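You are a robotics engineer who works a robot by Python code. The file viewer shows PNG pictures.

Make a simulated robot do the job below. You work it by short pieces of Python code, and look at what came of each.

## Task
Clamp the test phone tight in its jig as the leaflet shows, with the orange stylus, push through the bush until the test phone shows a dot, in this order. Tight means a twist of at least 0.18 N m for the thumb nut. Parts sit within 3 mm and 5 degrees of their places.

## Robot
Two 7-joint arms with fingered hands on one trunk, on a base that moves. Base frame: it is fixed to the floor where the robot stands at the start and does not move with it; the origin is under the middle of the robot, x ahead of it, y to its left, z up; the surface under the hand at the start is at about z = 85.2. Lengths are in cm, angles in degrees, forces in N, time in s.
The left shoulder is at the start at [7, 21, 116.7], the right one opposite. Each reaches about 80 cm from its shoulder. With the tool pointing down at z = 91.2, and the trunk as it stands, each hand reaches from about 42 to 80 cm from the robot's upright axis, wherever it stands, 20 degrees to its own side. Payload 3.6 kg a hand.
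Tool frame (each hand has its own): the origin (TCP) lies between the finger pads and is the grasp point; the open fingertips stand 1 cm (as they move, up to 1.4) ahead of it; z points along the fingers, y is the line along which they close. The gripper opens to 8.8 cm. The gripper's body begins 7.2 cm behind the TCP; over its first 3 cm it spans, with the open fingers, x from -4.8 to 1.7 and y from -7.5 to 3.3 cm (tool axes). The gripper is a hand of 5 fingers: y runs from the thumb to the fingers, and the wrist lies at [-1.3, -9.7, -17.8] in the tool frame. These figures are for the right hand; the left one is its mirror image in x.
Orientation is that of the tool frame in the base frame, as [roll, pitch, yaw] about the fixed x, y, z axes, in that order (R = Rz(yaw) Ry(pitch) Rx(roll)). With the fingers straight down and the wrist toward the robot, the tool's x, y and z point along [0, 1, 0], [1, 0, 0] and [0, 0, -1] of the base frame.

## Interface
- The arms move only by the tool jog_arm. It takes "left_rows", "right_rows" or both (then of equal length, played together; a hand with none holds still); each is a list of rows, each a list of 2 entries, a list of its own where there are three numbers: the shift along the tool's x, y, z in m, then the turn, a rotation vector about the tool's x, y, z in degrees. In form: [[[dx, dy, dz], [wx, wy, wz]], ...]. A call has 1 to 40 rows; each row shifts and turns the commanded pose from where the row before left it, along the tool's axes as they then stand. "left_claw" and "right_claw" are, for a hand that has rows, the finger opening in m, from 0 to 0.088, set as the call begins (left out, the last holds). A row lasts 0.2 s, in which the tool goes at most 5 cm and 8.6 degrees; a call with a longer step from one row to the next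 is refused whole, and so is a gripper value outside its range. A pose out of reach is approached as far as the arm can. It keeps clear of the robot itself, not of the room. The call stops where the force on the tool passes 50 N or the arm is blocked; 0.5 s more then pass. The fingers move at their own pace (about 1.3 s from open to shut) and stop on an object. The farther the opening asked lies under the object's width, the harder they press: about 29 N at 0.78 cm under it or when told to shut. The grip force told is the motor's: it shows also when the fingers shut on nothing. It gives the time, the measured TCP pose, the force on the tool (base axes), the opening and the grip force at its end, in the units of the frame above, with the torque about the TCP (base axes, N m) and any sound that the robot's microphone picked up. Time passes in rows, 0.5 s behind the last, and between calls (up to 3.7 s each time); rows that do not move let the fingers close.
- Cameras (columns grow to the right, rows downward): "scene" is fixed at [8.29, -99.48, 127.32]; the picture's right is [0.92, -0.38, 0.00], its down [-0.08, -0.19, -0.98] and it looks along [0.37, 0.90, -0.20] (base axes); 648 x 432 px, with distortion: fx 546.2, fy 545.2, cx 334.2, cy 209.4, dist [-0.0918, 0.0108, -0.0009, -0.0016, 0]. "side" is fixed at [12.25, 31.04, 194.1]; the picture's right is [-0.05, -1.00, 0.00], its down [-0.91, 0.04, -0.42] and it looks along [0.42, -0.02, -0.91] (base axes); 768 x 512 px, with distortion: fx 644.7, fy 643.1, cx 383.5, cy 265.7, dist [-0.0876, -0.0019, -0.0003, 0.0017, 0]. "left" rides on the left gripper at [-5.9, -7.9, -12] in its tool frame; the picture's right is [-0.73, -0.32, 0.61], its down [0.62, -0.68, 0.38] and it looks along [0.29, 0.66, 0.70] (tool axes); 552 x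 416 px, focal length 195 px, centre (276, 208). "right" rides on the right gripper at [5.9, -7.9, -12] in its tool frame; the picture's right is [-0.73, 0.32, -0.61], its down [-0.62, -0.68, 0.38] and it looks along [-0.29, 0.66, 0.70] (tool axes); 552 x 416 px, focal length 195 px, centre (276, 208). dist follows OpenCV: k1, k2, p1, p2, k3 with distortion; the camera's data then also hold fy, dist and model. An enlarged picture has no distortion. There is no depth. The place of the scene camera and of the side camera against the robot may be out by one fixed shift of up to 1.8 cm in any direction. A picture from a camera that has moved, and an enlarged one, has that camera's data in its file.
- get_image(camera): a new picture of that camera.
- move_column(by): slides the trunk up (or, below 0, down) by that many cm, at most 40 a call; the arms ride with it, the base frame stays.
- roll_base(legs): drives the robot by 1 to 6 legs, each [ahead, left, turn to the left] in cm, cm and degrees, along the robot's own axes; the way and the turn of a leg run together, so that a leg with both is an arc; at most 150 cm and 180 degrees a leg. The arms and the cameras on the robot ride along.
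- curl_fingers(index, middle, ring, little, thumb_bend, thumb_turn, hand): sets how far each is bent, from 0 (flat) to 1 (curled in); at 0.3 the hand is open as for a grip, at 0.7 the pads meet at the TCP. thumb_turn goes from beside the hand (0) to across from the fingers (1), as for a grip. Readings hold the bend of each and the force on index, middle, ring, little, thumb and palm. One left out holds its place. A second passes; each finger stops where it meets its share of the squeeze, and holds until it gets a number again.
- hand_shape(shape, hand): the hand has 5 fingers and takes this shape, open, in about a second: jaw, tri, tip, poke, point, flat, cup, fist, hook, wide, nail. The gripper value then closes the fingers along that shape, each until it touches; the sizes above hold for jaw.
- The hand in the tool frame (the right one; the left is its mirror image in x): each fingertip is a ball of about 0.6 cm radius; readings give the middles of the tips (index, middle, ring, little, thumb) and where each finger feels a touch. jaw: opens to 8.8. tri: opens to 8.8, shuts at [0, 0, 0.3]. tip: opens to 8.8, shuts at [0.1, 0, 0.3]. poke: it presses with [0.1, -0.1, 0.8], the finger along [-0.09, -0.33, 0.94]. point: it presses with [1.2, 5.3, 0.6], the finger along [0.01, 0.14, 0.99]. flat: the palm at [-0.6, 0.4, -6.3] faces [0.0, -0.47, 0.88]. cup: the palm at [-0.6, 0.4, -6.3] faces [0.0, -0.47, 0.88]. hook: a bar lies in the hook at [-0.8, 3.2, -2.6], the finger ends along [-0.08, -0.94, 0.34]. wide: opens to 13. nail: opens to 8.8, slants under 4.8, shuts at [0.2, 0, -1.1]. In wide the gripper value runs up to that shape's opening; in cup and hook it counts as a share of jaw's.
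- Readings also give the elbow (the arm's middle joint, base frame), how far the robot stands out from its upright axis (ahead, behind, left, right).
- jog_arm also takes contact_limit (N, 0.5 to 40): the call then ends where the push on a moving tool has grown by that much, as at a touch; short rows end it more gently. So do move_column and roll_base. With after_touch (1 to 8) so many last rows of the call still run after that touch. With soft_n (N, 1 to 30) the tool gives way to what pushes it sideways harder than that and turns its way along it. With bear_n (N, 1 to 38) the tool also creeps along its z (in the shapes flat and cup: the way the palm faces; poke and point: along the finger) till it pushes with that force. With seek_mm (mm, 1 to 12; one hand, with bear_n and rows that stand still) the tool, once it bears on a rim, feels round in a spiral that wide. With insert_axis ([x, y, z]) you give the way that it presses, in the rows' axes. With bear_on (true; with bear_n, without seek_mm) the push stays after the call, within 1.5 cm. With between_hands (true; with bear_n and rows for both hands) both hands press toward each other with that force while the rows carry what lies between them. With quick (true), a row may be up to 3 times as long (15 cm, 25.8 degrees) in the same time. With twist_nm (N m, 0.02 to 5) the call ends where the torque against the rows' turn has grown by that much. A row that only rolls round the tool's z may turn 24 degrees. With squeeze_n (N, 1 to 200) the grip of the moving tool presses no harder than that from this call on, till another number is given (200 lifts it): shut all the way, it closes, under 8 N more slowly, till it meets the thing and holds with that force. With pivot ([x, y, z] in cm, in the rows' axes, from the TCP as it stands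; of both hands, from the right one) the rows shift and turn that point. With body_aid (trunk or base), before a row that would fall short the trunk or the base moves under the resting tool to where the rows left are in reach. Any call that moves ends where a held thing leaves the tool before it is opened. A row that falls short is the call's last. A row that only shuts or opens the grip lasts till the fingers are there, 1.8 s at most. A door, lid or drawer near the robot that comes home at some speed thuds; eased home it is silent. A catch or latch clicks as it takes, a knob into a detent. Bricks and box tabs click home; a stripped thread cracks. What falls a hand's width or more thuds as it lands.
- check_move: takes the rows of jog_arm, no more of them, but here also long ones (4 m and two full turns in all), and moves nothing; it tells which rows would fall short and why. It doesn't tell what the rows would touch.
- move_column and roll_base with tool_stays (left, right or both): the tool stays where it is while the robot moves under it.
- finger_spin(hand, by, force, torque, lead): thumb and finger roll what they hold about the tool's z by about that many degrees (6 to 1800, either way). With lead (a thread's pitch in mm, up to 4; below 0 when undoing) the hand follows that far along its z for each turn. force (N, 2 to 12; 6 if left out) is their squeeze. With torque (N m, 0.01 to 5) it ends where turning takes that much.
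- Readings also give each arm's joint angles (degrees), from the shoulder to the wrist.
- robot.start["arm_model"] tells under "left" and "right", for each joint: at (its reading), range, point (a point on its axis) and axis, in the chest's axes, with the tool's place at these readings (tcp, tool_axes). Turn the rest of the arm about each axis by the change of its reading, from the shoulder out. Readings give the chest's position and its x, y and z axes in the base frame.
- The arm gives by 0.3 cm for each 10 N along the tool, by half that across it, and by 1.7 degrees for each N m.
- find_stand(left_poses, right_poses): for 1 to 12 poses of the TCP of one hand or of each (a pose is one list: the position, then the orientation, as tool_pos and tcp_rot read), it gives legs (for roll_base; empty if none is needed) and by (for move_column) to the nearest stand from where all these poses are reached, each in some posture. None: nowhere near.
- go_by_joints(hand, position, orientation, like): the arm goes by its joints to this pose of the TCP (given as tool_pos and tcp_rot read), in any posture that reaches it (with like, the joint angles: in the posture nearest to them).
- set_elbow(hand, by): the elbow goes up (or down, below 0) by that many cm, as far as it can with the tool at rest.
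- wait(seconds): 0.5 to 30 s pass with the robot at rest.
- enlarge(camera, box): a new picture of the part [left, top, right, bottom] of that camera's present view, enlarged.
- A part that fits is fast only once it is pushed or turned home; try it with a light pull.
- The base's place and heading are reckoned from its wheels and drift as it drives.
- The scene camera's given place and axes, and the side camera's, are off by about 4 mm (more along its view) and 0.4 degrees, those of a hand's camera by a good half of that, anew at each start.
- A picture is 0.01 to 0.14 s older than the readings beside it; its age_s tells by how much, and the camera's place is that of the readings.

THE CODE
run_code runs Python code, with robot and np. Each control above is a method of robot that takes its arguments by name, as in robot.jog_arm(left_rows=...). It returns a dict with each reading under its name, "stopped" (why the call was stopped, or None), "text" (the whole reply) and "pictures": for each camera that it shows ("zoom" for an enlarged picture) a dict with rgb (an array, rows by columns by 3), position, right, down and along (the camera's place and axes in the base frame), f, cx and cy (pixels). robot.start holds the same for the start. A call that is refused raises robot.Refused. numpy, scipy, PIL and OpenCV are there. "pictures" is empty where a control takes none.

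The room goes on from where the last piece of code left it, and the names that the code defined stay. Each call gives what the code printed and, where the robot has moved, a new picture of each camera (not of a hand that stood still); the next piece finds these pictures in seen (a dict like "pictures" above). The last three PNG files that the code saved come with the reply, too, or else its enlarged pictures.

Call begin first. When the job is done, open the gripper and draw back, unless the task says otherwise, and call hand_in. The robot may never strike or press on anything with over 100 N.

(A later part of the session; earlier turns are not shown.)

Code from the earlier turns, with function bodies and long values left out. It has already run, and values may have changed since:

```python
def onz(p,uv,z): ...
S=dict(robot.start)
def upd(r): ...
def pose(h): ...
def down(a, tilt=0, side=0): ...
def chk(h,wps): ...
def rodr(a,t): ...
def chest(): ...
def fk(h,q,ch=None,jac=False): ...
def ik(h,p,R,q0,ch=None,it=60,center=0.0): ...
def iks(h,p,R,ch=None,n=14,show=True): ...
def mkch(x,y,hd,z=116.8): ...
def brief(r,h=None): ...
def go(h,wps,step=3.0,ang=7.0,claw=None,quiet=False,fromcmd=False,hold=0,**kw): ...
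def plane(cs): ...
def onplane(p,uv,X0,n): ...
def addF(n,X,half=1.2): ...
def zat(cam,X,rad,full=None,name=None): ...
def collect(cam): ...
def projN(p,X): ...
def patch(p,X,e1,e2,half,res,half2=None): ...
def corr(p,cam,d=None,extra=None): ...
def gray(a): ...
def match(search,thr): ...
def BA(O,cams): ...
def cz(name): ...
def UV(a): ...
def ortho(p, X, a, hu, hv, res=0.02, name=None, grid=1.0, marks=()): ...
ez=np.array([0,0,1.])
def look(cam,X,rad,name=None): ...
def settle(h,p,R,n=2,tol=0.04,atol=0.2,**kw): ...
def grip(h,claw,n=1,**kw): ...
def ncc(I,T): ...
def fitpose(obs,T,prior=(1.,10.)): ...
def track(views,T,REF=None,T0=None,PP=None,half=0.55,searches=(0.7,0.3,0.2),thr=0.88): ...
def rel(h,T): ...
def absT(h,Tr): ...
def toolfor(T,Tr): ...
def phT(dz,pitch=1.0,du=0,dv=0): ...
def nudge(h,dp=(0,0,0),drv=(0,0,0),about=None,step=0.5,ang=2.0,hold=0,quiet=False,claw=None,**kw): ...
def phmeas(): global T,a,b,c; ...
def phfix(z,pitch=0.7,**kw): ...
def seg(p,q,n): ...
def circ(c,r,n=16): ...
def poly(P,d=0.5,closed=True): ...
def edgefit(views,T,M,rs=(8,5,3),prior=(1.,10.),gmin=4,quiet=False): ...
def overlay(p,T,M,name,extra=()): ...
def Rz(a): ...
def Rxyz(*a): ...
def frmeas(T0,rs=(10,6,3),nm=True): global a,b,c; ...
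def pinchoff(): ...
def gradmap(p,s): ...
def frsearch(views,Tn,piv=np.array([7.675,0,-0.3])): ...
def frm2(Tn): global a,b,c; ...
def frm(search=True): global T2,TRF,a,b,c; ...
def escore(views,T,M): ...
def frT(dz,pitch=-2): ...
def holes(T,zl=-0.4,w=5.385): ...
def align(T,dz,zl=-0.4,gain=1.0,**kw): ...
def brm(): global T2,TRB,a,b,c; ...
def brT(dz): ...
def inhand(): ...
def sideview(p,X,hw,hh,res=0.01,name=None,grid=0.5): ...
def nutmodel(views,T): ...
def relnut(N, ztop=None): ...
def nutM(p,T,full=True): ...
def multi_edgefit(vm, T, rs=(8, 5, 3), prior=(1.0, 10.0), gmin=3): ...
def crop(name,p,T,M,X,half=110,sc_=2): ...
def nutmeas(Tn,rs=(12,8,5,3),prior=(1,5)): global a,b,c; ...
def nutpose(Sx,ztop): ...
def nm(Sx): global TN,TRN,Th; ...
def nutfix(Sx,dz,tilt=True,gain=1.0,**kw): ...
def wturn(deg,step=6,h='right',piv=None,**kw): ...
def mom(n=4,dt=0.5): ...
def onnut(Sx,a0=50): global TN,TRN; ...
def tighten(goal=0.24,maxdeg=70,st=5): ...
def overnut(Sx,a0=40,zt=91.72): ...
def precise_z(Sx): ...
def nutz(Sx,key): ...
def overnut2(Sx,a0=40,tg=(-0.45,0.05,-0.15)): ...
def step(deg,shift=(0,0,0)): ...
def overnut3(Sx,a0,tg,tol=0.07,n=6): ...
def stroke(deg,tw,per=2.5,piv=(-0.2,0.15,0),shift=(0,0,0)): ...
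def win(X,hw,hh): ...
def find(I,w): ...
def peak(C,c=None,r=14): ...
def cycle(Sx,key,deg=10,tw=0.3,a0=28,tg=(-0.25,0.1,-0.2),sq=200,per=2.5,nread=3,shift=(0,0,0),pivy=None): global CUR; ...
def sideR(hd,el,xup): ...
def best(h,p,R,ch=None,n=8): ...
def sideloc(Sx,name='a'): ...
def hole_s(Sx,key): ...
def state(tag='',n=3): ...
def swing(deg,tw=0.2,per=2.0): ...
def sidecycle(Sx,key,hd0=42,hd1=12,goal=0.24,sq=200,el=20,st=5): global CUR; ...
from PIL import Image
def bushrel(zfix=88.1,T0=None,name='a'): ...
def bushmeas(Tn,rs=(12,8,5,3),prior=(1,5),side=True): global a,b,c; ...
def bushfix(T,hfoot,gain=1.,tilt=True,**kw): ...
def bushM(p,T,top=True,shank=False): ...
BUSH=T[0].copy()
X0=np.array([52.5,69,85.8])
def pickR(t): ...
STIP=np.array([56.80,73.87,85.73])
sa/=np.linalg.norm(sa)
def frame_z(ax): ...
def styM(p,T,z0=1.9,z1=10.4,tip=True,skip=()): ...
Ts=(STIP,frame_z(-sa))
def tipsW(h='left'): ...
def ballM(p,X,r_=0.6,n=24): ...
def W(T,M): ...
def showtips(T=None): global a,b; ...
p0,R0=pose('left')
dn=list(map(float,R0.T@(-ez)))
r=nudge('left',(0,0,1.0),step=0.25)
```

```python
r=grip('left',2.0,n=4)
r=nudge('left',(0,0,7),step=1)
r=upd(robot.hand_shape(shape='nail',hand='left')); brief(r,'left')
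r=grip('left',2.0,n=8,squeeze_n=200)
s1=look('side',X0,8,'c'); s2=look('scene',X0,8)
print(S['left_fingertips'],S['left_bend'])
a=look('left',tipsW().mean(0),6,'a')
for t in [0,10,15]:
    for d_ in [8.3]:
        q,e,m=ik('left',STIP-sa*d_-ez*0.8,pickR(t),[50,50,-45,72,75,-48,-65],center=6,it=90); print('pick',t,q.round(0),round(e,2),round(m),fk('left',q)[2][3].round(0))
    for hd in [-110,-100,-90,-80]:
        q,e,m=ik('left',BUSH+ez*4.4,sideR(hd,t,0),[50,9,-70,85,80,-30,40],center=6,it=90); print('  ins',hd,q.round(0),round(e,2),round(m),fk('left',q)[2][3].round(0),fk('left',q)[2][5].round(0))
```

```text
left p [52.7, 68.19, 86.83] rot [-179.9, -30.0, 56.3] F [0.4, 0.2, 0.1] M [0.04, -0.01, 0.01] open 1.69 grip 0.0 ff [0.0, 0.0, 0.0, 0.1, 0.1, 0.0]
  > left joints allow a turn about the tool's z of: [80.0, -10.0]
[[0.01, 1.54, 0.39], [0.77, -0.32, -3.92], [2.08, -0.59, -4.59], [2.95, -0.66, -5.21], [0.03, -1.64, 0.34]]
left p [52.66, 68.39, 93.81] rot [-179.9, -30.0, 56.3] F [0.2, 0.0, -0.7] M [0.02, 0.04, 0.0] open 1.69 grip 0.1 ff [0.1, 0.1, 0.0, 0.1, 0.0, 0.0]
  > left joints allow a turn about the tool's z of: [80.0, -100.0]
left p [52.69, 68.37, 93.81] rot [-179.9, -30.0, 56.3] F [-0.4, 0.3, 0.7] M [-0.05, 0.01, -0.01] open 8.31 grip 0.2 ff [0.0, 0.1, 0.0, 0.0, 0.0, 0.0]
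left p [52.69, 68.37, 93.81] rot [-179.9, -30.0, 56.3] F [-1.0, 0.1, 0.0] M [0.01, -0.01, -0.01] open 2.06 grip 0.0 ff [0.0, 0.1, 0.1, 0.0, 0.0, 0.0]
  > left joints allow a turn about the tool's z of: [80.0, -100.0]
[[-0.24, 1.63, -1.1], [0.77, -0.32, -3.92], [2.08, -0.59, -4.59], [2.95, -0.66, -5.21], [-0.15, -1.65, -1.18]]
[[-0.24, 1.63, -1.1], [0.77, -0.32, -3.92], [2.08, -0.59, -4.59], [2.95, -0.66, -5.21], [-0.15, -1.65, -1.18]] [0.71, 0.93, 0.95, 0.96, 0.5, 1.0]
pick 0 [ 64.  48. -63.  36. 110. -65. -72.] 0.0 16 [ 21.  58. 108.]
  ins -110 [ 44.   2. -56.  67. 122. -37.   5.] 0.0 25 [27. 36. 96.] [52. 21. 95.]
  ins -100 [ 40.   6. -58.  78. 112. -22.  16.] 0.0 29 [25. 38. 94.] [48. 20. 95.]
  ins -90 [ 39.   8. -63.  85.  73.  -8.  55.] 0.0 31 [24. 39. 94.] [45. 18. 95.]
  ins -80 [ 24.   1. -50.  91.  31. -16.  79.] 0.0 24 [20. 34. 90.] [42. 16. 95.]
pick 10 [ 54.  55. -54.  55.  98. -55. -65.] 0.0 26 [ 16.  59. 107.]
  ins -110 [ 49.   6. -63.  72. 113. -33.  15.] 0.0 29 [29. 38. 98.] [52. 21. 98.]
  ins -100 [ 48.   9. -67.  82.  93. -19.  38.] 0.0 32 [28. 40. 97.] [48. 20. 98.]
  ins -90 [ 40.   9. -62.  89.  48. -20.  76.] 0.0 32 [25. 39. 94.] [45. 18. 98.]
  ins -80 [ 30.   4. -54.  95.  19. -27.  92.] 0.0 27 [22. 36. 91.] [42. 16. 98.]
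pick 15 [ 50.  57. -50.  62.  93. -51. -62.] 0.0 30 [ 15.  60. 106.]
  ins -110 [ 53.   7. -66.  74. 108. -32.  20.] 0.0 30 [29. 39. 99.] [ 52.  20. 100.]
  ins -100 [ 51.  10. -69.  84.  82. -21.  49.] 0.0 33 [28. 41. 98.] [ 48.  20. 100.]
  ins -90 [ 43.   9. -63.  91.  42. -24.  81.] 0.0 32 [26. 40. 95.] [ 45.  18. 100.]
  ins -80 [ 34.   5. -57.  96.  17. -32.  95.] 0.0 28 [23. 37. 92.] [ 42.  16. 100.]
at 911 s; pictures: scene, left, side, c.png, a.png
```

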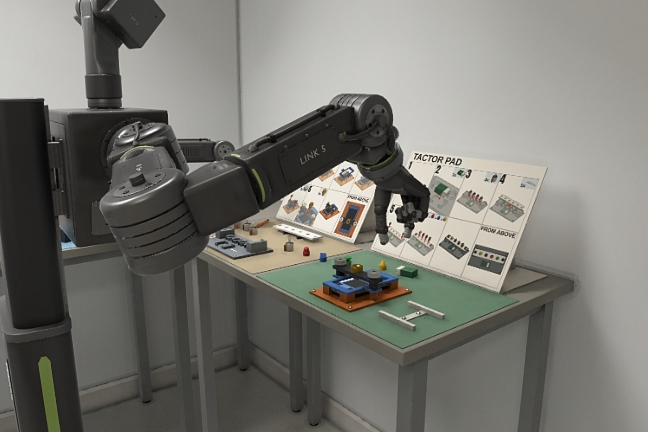

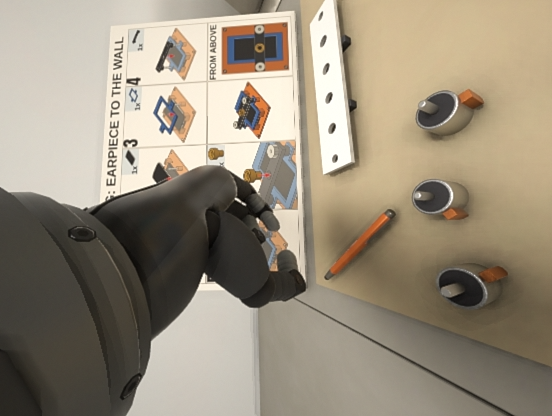

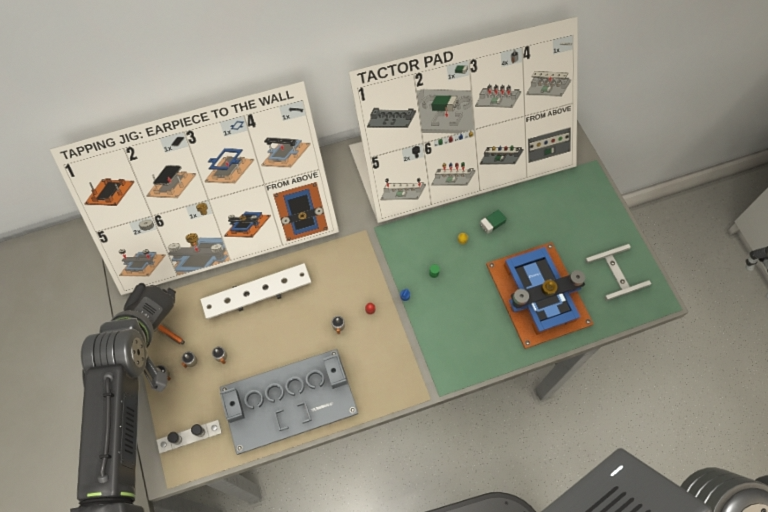

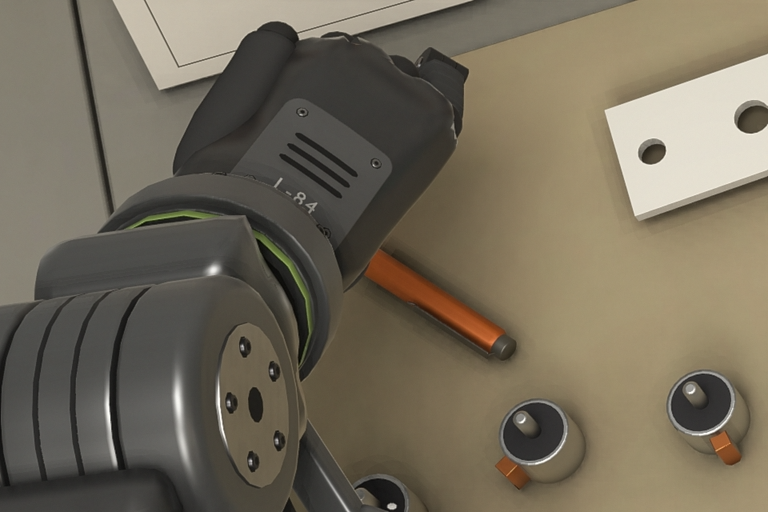

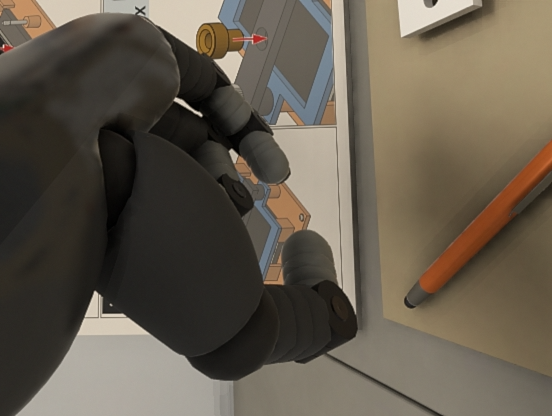

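```python
r=go('left',(np.array([43,62,99.]),pickR(15)),step=1.5,ang=4)
s1=look('side',X0,8); s2=look('scene',X0,8)
Ts0=Ts
Ts=(STIP+np.array([-0.5,0.35,0]),frame_z(-sa))
Tq,e=multi_edgefit([(s1,styM(s1,Ts,z1=7)),(s2,styM(s2,Ts,z1=7))],Ts,rs=(14,8,4),prior=(0.5,3)); print(Tq[0],Tq[1][:,2],e)
ortho(s1,X0,0,7,7,res=0.016,name='a',grid=1); overlay(s1,Tq,styM(s1,Tq),'b'); overlay(s2,Tq,styM(s2,Tq),'c')
```

```text
left p [42.96, 61.92, 98.94] rot [-180.0, -15.0, 56.7] F [0.6, 0.0, 0.1] M [-0.03, 0.02, 0.01] open 2.06 grip 0.1 ff [0.0, 0.1, 0.0, 0.1, 0.1, 0.0]
  > left joints allow a turn about the tool's z of: [40.0, -80.0]
[56.36 74.11 85.8 ] [-0.56 -0.83 -0.04] 0.6853162228952667
at 913 s; pictures: scene, left, side, a.png, b.png, c.png
```

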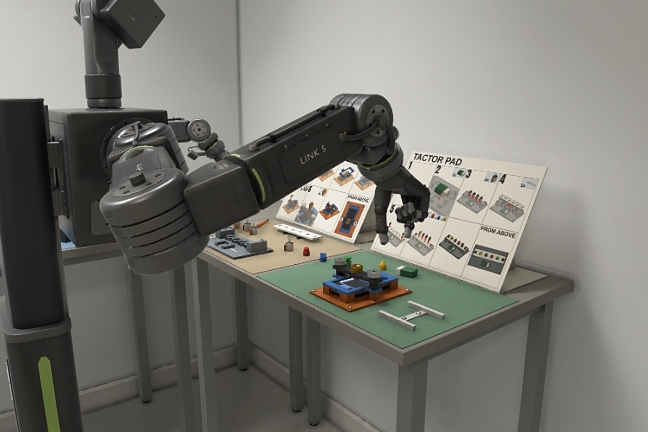

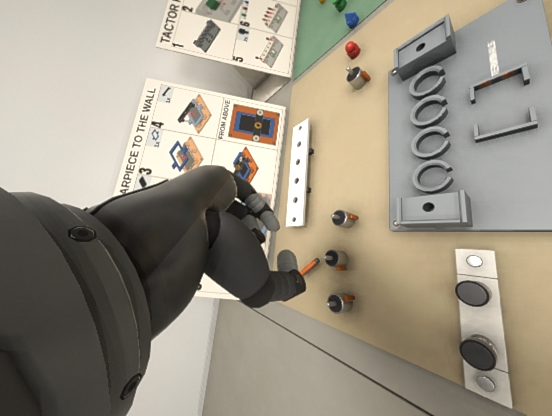

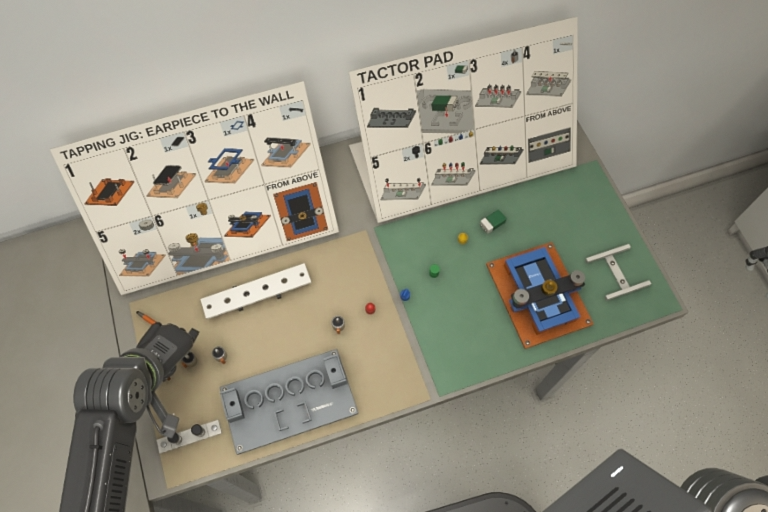

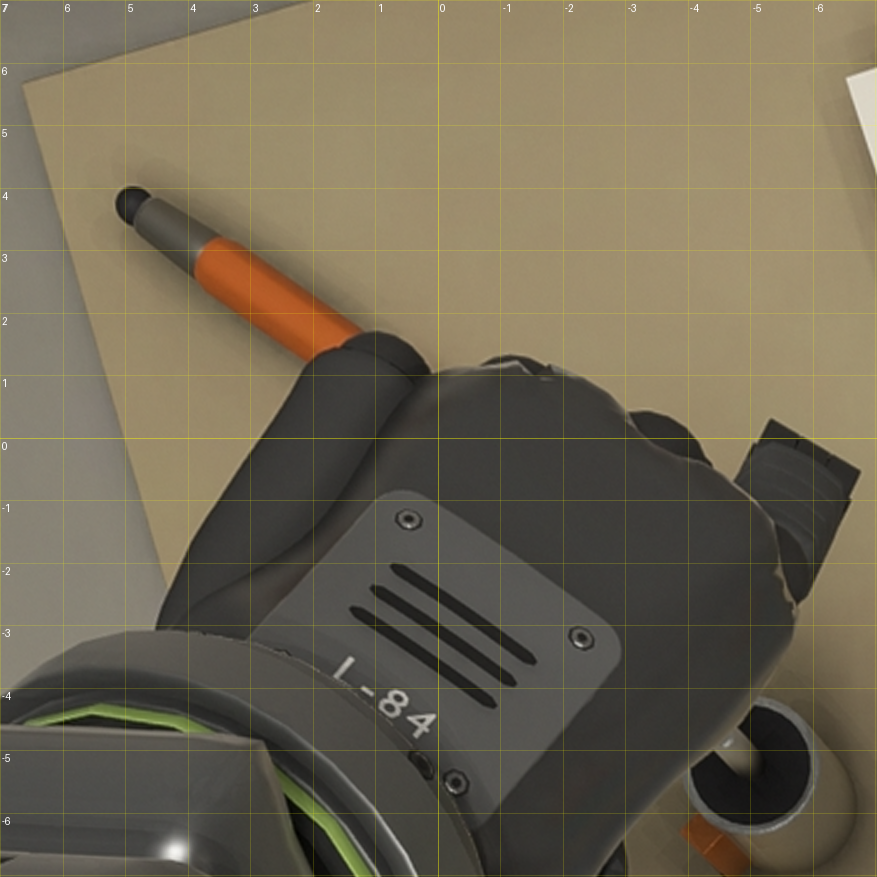

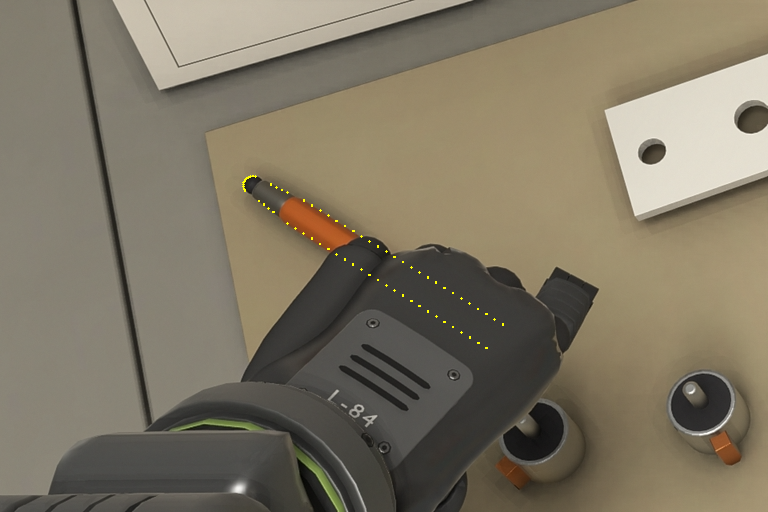

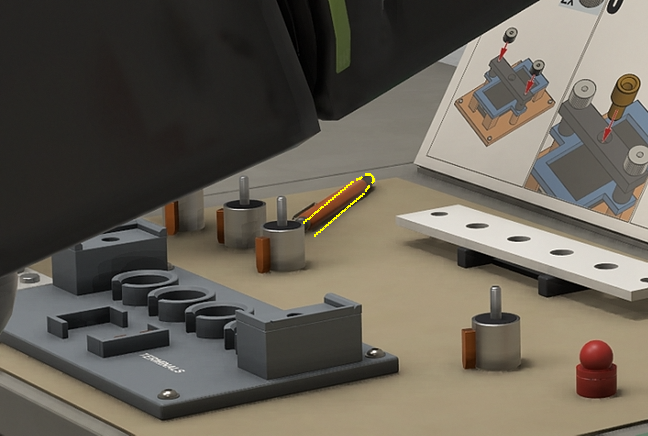

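```python
E2=onz(s1,(504,348),85.72); T2=onz(s1,(251.5,185),85.72); print(E2,T2)
sa=(T2-E2)*[1,1,0]; sa/=np.linalg.norm(sa); STIP2=T2+sa*0.3; Ts=(STIP2,frame_z(-sa)); print(np.degrees(np.arctan2(sa[1],sa[0])),STIP2)
r=upd(robot.set_elbow(hand='right',by=12)); print(S['right_elbow'],S['right_joint angles'])
DG=6.55; G=STIP2-sa*DG; RP=pickR(12); PN=np.array([-0.2,0,-1.14])
r=go('left',[(G+ez*9-RP@PN,RP),(G+ez*2.4-RP@PN,RP)],step=1.0,ang=3,contact_limit=3)
showtips(Ts)
```

```text
[50.14 65.18 85.72] [56.24 73.94 85.72]
55.164678169887615 [56.41 74.18 85.72]
[10.4, -37.75, 125.16] [56.3, 120.4, -56.9, 118.5, 110.2, -48.2, -6.6]
left p [52.97, 68.8, 87.34] rot [179.9, -12.2, 54.7] F [1.0, 0.1, -0.1] M [0.0, 0.0, 0.02] open 2.06 grip 0.1 ff [0.0, 0.1, 0.1, 0.0, 0.0, 0.0]
  > left joints allow a turn about the tool's z of: [20.0, -30.0]
tips [54.03 67.48 88.37 51.39 69.43 88.46] mid [52.71 68.45 88.41]
at 923 s; pictures: scene, left, side, a.png
```

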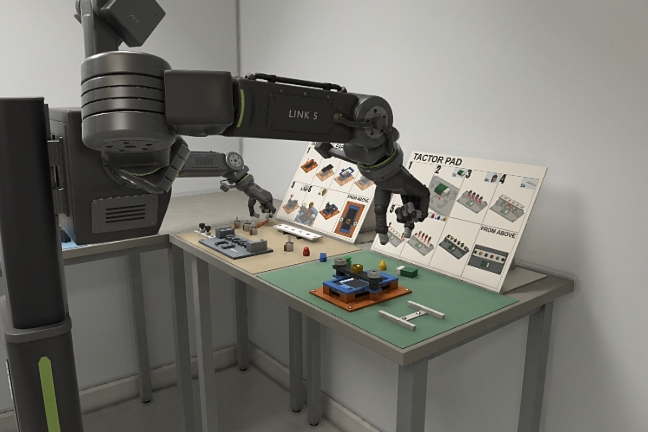

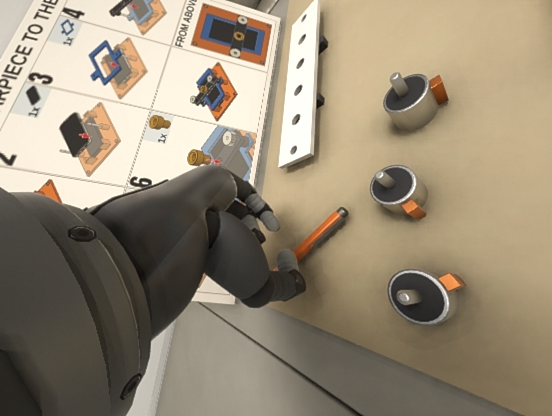

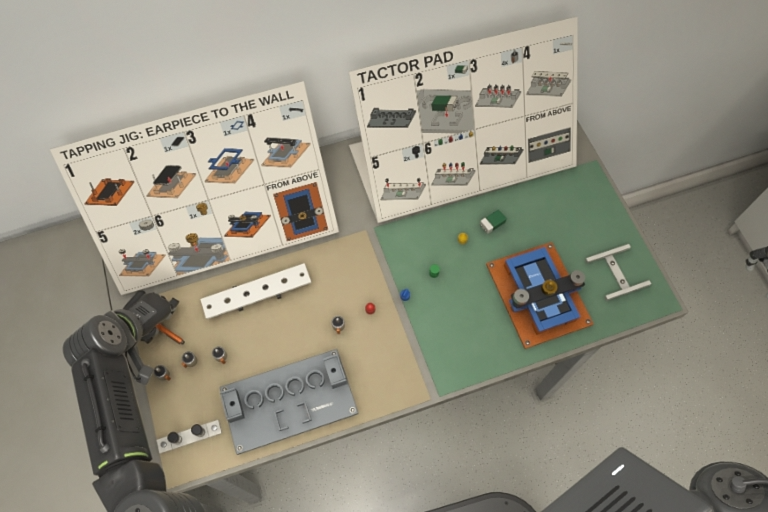

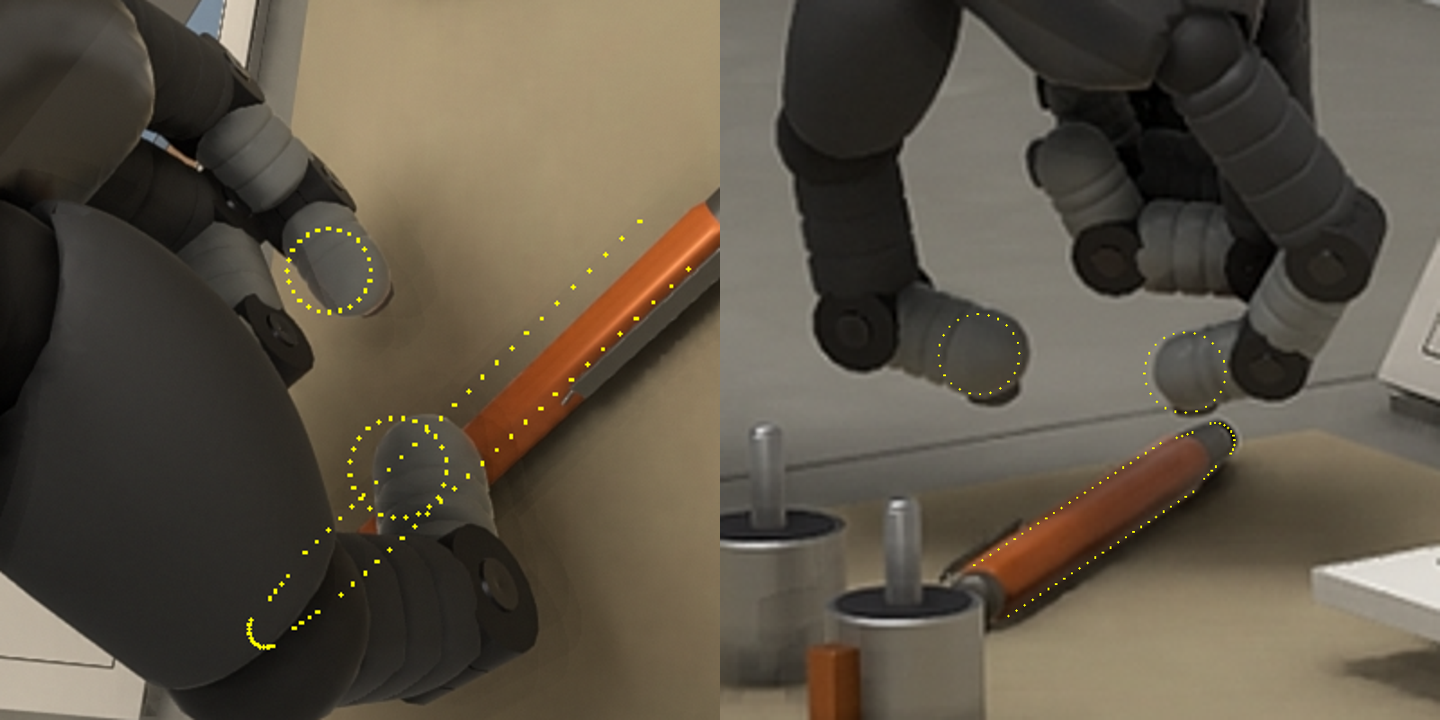

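```python
ys=np.array([sa[1],-sa[0],0])
mid=tipsW().mean(0)+ys*0.08
r=nudge('left',(G-mid)*[1,1,0]+[0,0,-1.5],step=0.4,contact_limit=3)
mid=tipsW().mean(0)+ys*0.08; print('along',(mid-G)@sa,'lat',(mid-G)@ys,'z',mid[2])
if abs((mid-G)@ys)>0.15 or (mid-G)@sa<-0.15:
    r=nudge('left',(G-mid)*[0.7,0.7,0],step=0.4,quiet=True); mid=tipsW().mean(0)+ys*0.08; print('along',(mid-G)@sa,'lat',(mid-G)@ys,'z',mid[2])
p0,R0=pose('left'); dn=list(map(float,R0.T@(-ez)))
r=upd(robot.jog_arm(left_rows=[[[0,0,0],[0,0,0]]]*10,bear_n=3,insert_axis=dn)); brief(r,'left'); print(S['left_fingertips'],S.get('left_touch'))
showtips(Ts)
```

```text
left p [52.96, 69.4, 85.71] rot [179.9, -12.2, 54.7] F [0.5, 0.1, 0.4] M [0.02, 0.03, 0.0] open 2.06 grip 0.0 ff [0.0, 0.0, 0.0, 0.1, 0.0, 0.1]
  > left joints allow a turn about the tool's z of: [20.0, -30.0]
along 0.2233980503936148 lat -0.031822260130556584 z 86.78302702795484
left p [52.94, 69.33, 84.79] rot [179.8, -12.2, 54.7] F [0.1, -0.6, 2.6] M [-0.02, -0.04, -0.02] open 2.1 grip 0.1 ff [2.8, 0.0, 0.1, 0.0, 0.1, 0.1]
  > left joints allow a turn about the tool's z of: [10.0, -30.0]
[[-0.24, 1.63, -1.1], [0.77, -0.32, -3.92], [2.08, -0.59, -4.59], [2.95, -0.66, -5.21], [-0.15, -1.65, -1.18]] [[-0.52, 1.17, -0.48], None, None, None, None]
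tips [54.   68.01 85.82 51.36 69.96 85.91] mid [52.68 68.99 85.86]
at 927 s; pictures: scene, left, side, a.png
```

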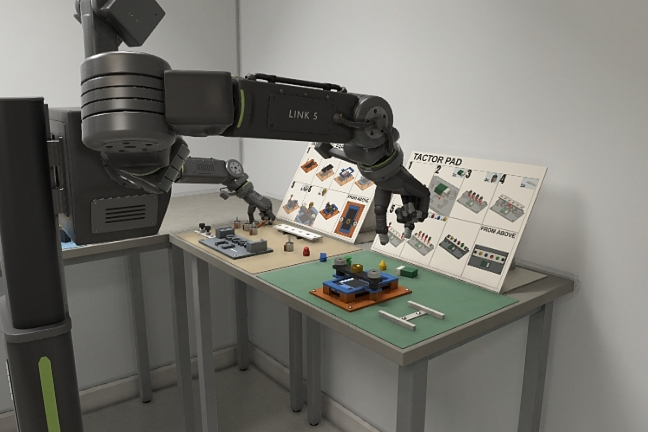

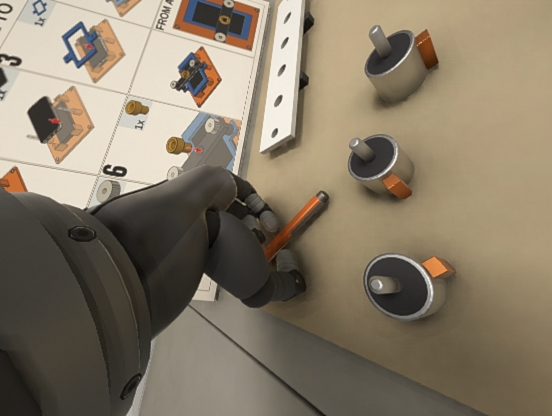

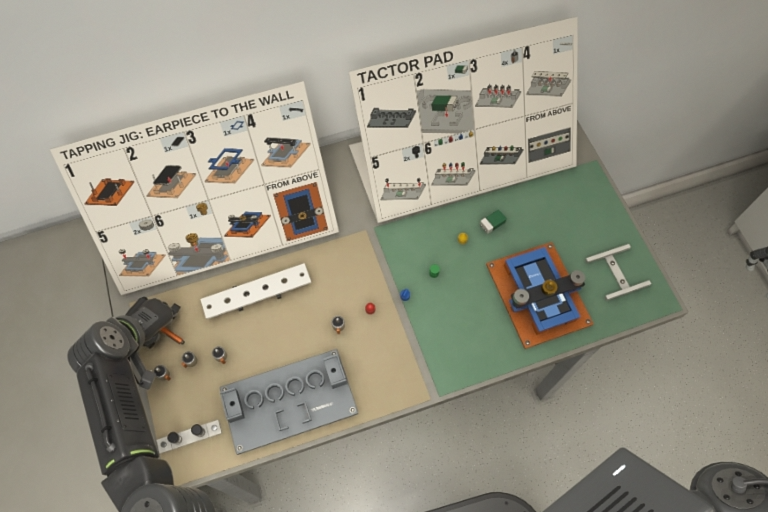

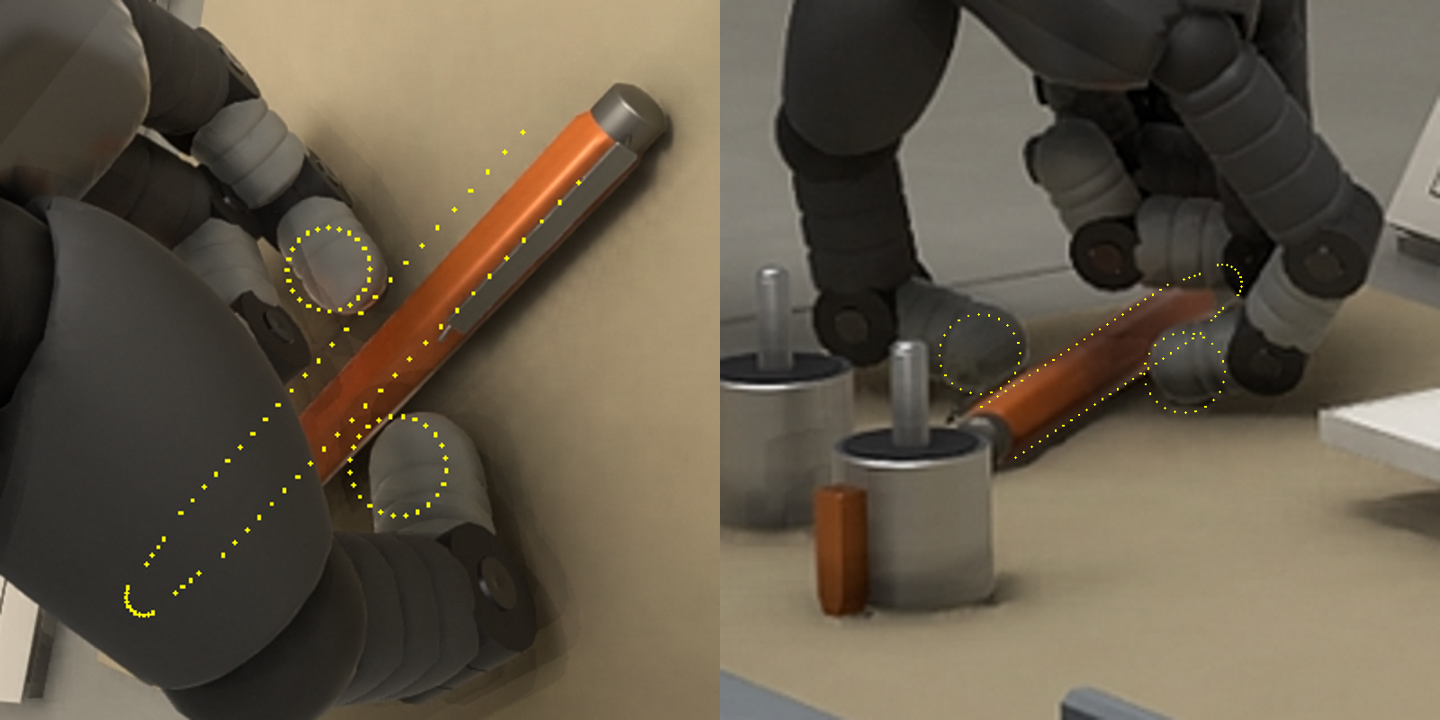

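```python
tp=tipsW()
ax=np.cross(ys,ez); test=np.cross(ax,-ys)[2]; ax=ax if test<0 else -ax
r=nudge('left',(0,0,0.1),ax*1.6,about=tp[0],quiet=True)
p0,R0=pose('left'); dn=list(map(float,R0.T@(-ez)))
r=upd(robot.jog_arm(left_rows=[[[0,0,0],[0,0,0]]]*8,bear_n=3.5,insert_axis=dn)); brief(r,'left'); print(S['left_fingertips'],S.get('left_touch'))
mid=tipsW().mean(0)+ys*0.08; print('along',(mid-G)@sa,'lat',(mid-G)@ys,'z',tipsW()[:,2])
```

```text
left p [53.03, 69.35, 84.92] rot [178.2, -11.9, 55.2] F [-0.9, -0.1, 3.1] M [-0.02, -0.01, -0.02] open 2.04 grip 0.1 ff [3.3, 0.1, 0.1, 0.0, 0.0, 0.0]
  > left joints allow a turn about the tool's z of: [10.0, -30.0]
[[-0.16, 1.66, -0.94], [0.77, -0.32, -3.92], [2.08, -0.59, -4.59], [2.95, -0.66, -5.21], [-0.15, -1.65, -1.18]] [[-0.51, 1.24, -0.43], None, None, None, None]
along 0.28354721658401316 lat 0.041613646957761215 z [85.86 85.99]
at 930 s; pictures: scene, side
```

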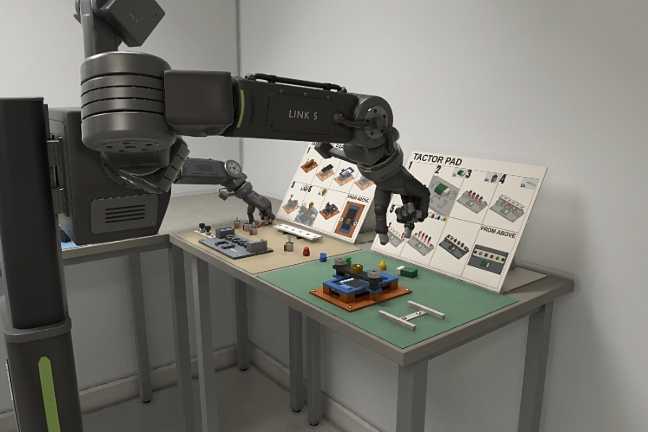

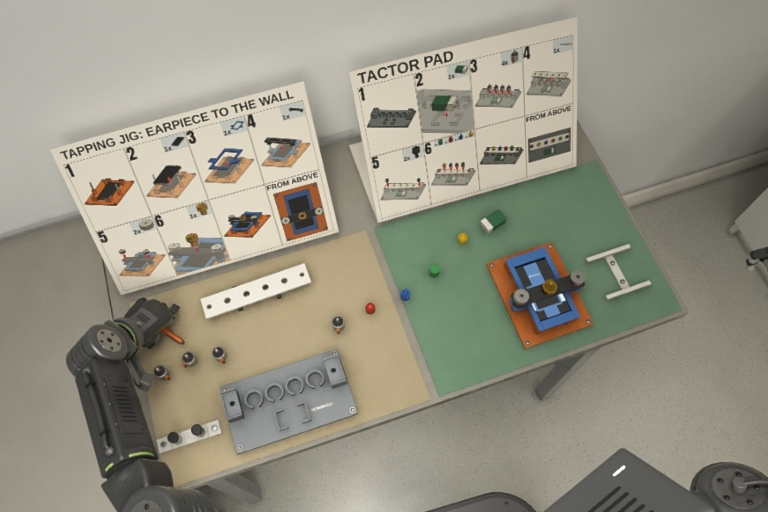

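```python
r=upd(robot.jog_arm(left_rows=[[[0,0,0],[0,0,0]]]*10,left_claw=0.0,squeeze_n=5,bear_n=3,insert_axis=dn)); brief(r,'left'); print(S['left_fingertips'],S.get('left_touch'))
showtips(Ts)
```

```text
left p [53.03, 69.37, 84.79] rot [178.4, -12.0, 55.2] F [1.2, 1.4, 3.4] M [-0.01, 0.0, -0.01] open 0.66 grip 4.5 ff [4.7, 0.1, 0.0, 0.0, 3.3, 0.0]
  > left joints allow a turn about the tool's z of: [10.0, -30.0]
[[-0.33, 0.72, -1.11], [0.69, -0.29, -4.72], [2.09, -0.54, -5.32], [3.07, -0.6, -5.83], [-0.25, -1.08, -1.19]] [[-0.35, 0.37, -0.94], None, None, None, [-0.34, -0.58, -0.96]]
tips [53.28 68.52 85.83 51.84 69.61 85.87] mid [52.56 69.06 85.85]
at 932 s; pictures: scene, left, side, a.png
```

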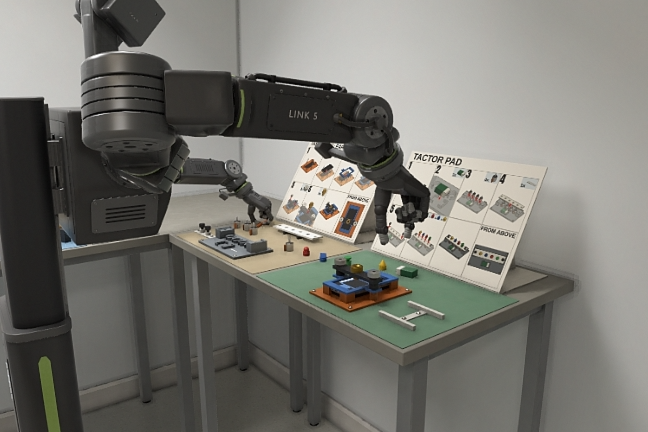

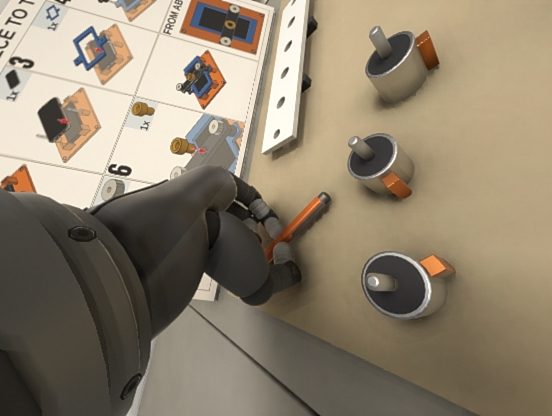

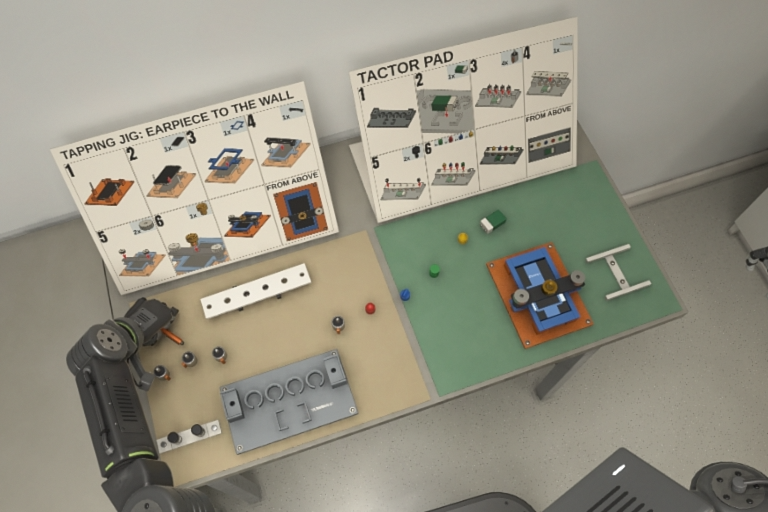

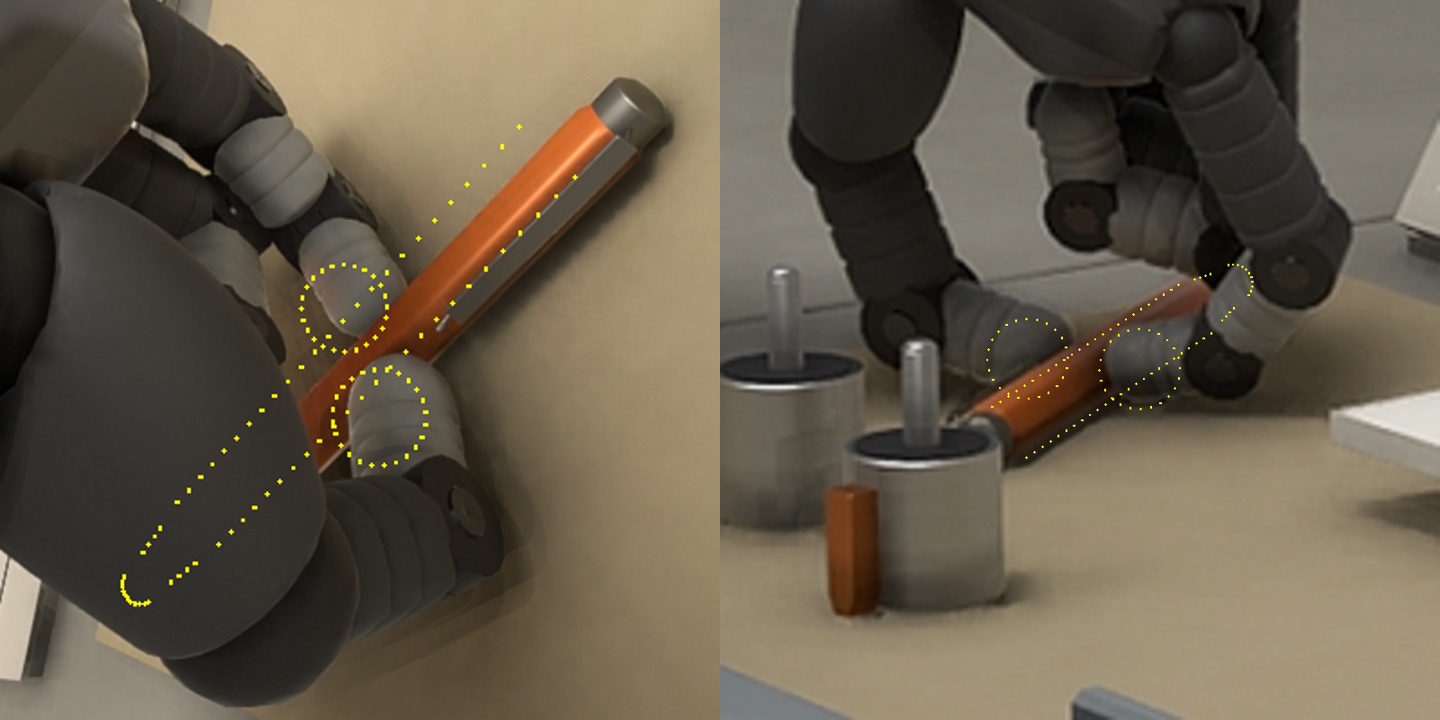

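```python
Sr=rel('left',Ts)
r=nudge('left',(0,0,1.2),step=0.4); print(S['left_fingertips'],S.get('left_touch'))
r=upd(robot.wait(seconds=1.5)); brief(r,'left')
showtips(absT('left',Sr))
```

```text
left p [52.8, 69.3, 85.85] rot [178.3, -12.0, 55.2] F [1.2, 0.2, 0.4] M [-0.04, -0.03, -0.02] open 0.41 grip 3.2 ff [2.2, 0.0, 0.0, 0.0, 2.1, 0.0]
  > left joints allow a turn about the tool's z of: [20.0, -30.0]
[[-0.27, 0.7, -0.91], [0.69, -0.3, -4.53], [2.09, -0.48, -5.21], [3.08, -0.66, -5.59], [-0.16, -1.04, -1.27]] [[-0.1, 0.29, -0.67], None, None, None, [-0.15, -0.64, -0.72]]
left p [52.81, 69.35, 85.85] rot [178.3, -12.0, 55.2] F [0.9, -0.4, -0.7] M [0.0, 0.03, 0.01] open 0.41 grip 2.6 ff [2.1, 0.0, 0.0, 0.0, 2.0, 0.0]
tips [53.1  68.59 86.7  51.69 69.62 87.03] mid [52.4  69.11 86.87]
at 935 s; pictures: scene, left, side, a.png
```

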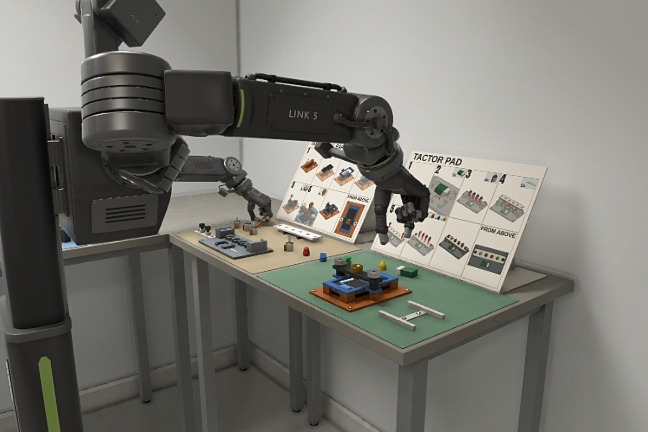

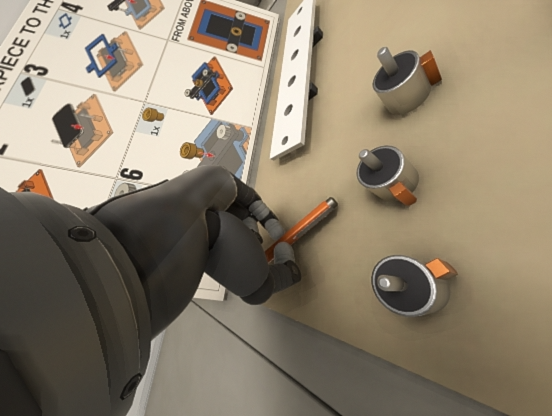

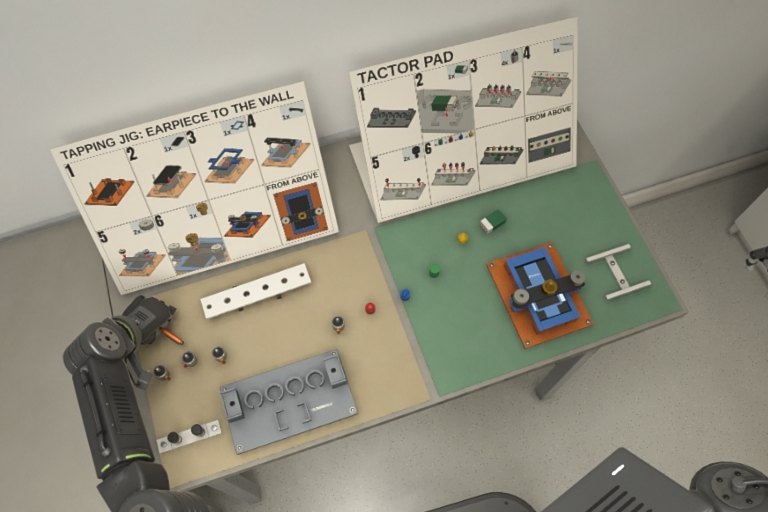

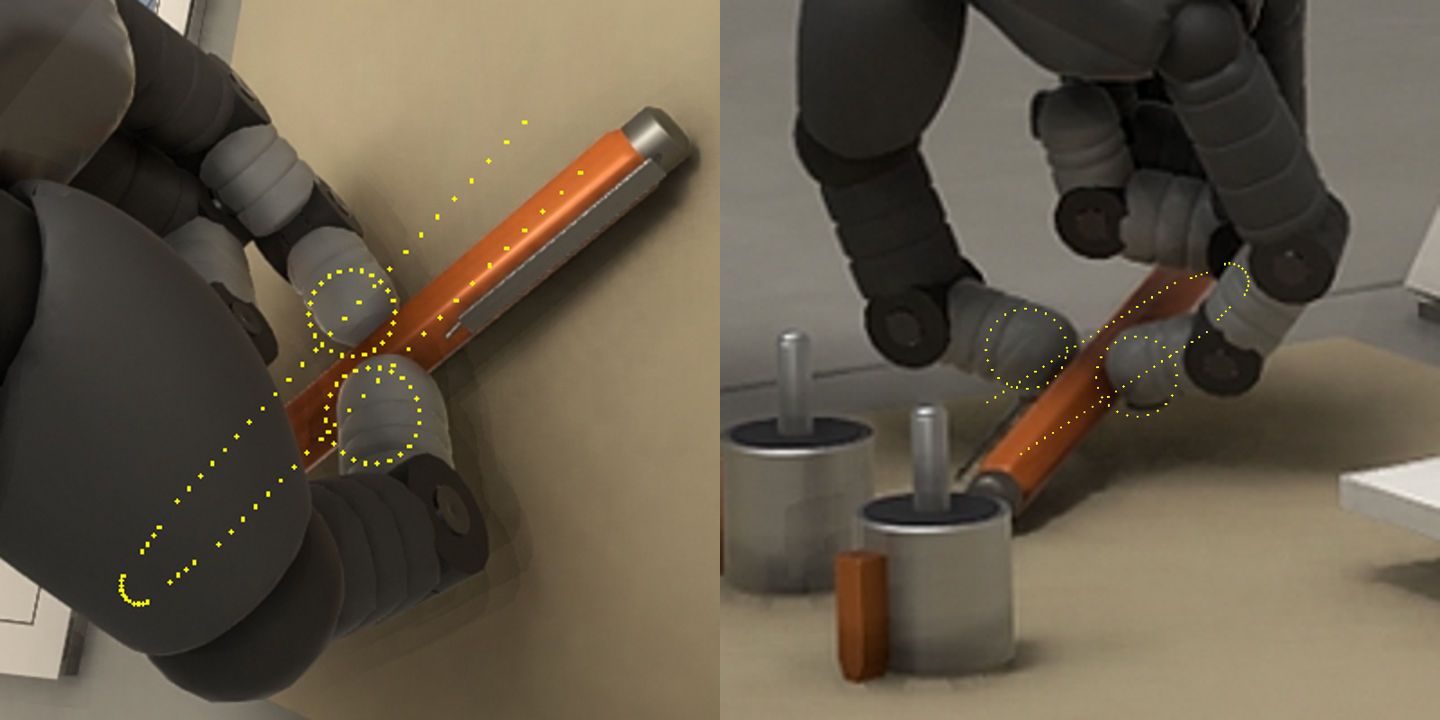

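```python
r=upd(robot.jog_arm(left_rows=[[[0,0,0],[0,0,0]]]*6,left_claw=0.0,squeeze_n=8)); brief(r,'left'); print(S['left_fingertips'],S.get('left_touch'))
r=nudge('left',(0,0,1.0),step=0.4); print(S['left_fingertips'],S.get('left_touch'))
Sr=(np.array([6.1,-0.15,-0.7]),frame_z([-1,0,0]))
showtips(absT('left',Sr))
```

```text
left p [52.81, 69.35, 85.86] rot [178.3, -12.0, 55.2] F [-0.5, 1.0, 0.0] M [0.01, 0.0, 0.03] open 0.37 grip 4.0 ff [3.3, 0.0, 0.1, 0.0, 3.1, 0.0]
  > left joints allow a turn about the tool's z of: [20.0, -30.0]
[[-0.27, 0.54, -1.01], [0.69, -0.3, -4.53], [2.09, -0.48, -5.21], [3.08, -0.66, -5.59], [-0.13, -1.13, -1.14]] [[-0.1, 0.15, -0.54], None, None, None, [-0.06, -0.61, -0.81]]
left p [52.75, 69.33, 86.78] rot [178.3, -11.9, 55.3] F [0.3, -0.5, -0.1] M [0.01, 0.01, -0.01] open 0.37 grip 3.6 ff [3.0, 0.0, 0.1, 0.1, 3.0, 0.0]
  > left joints allow a turn about the tool's z of: [20.0, -30.0]
[[-0.27, 0.54, -1.01], [0.69, -0.3, -4.53], [2.09, -0.48, -5.21], [3.08, -0.66, -5.59], [-0.13, -1.13, -1.14]] [[-0.07, 0.25, -0.62], None, None, None, [-0.15, -0.5, -0.77]]
code139:2: RuntimeWarning: invalid value encountered in divide
  ax=np.array(ax,float)/np.linalg.norm(ax); t_=ex if abs(ax[0])<0.8 else ey; x=t_-ax*(t_@ax); x/=np.linalg.norm(x); return np.c_[x,np.cross(ax,x),ax]
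tips [52.9  68.65 87.73 51.59 69.7  87.84] mid [52.24 69.17 87.78]
at 937 s; pictures: scene, left, side, a.png
```

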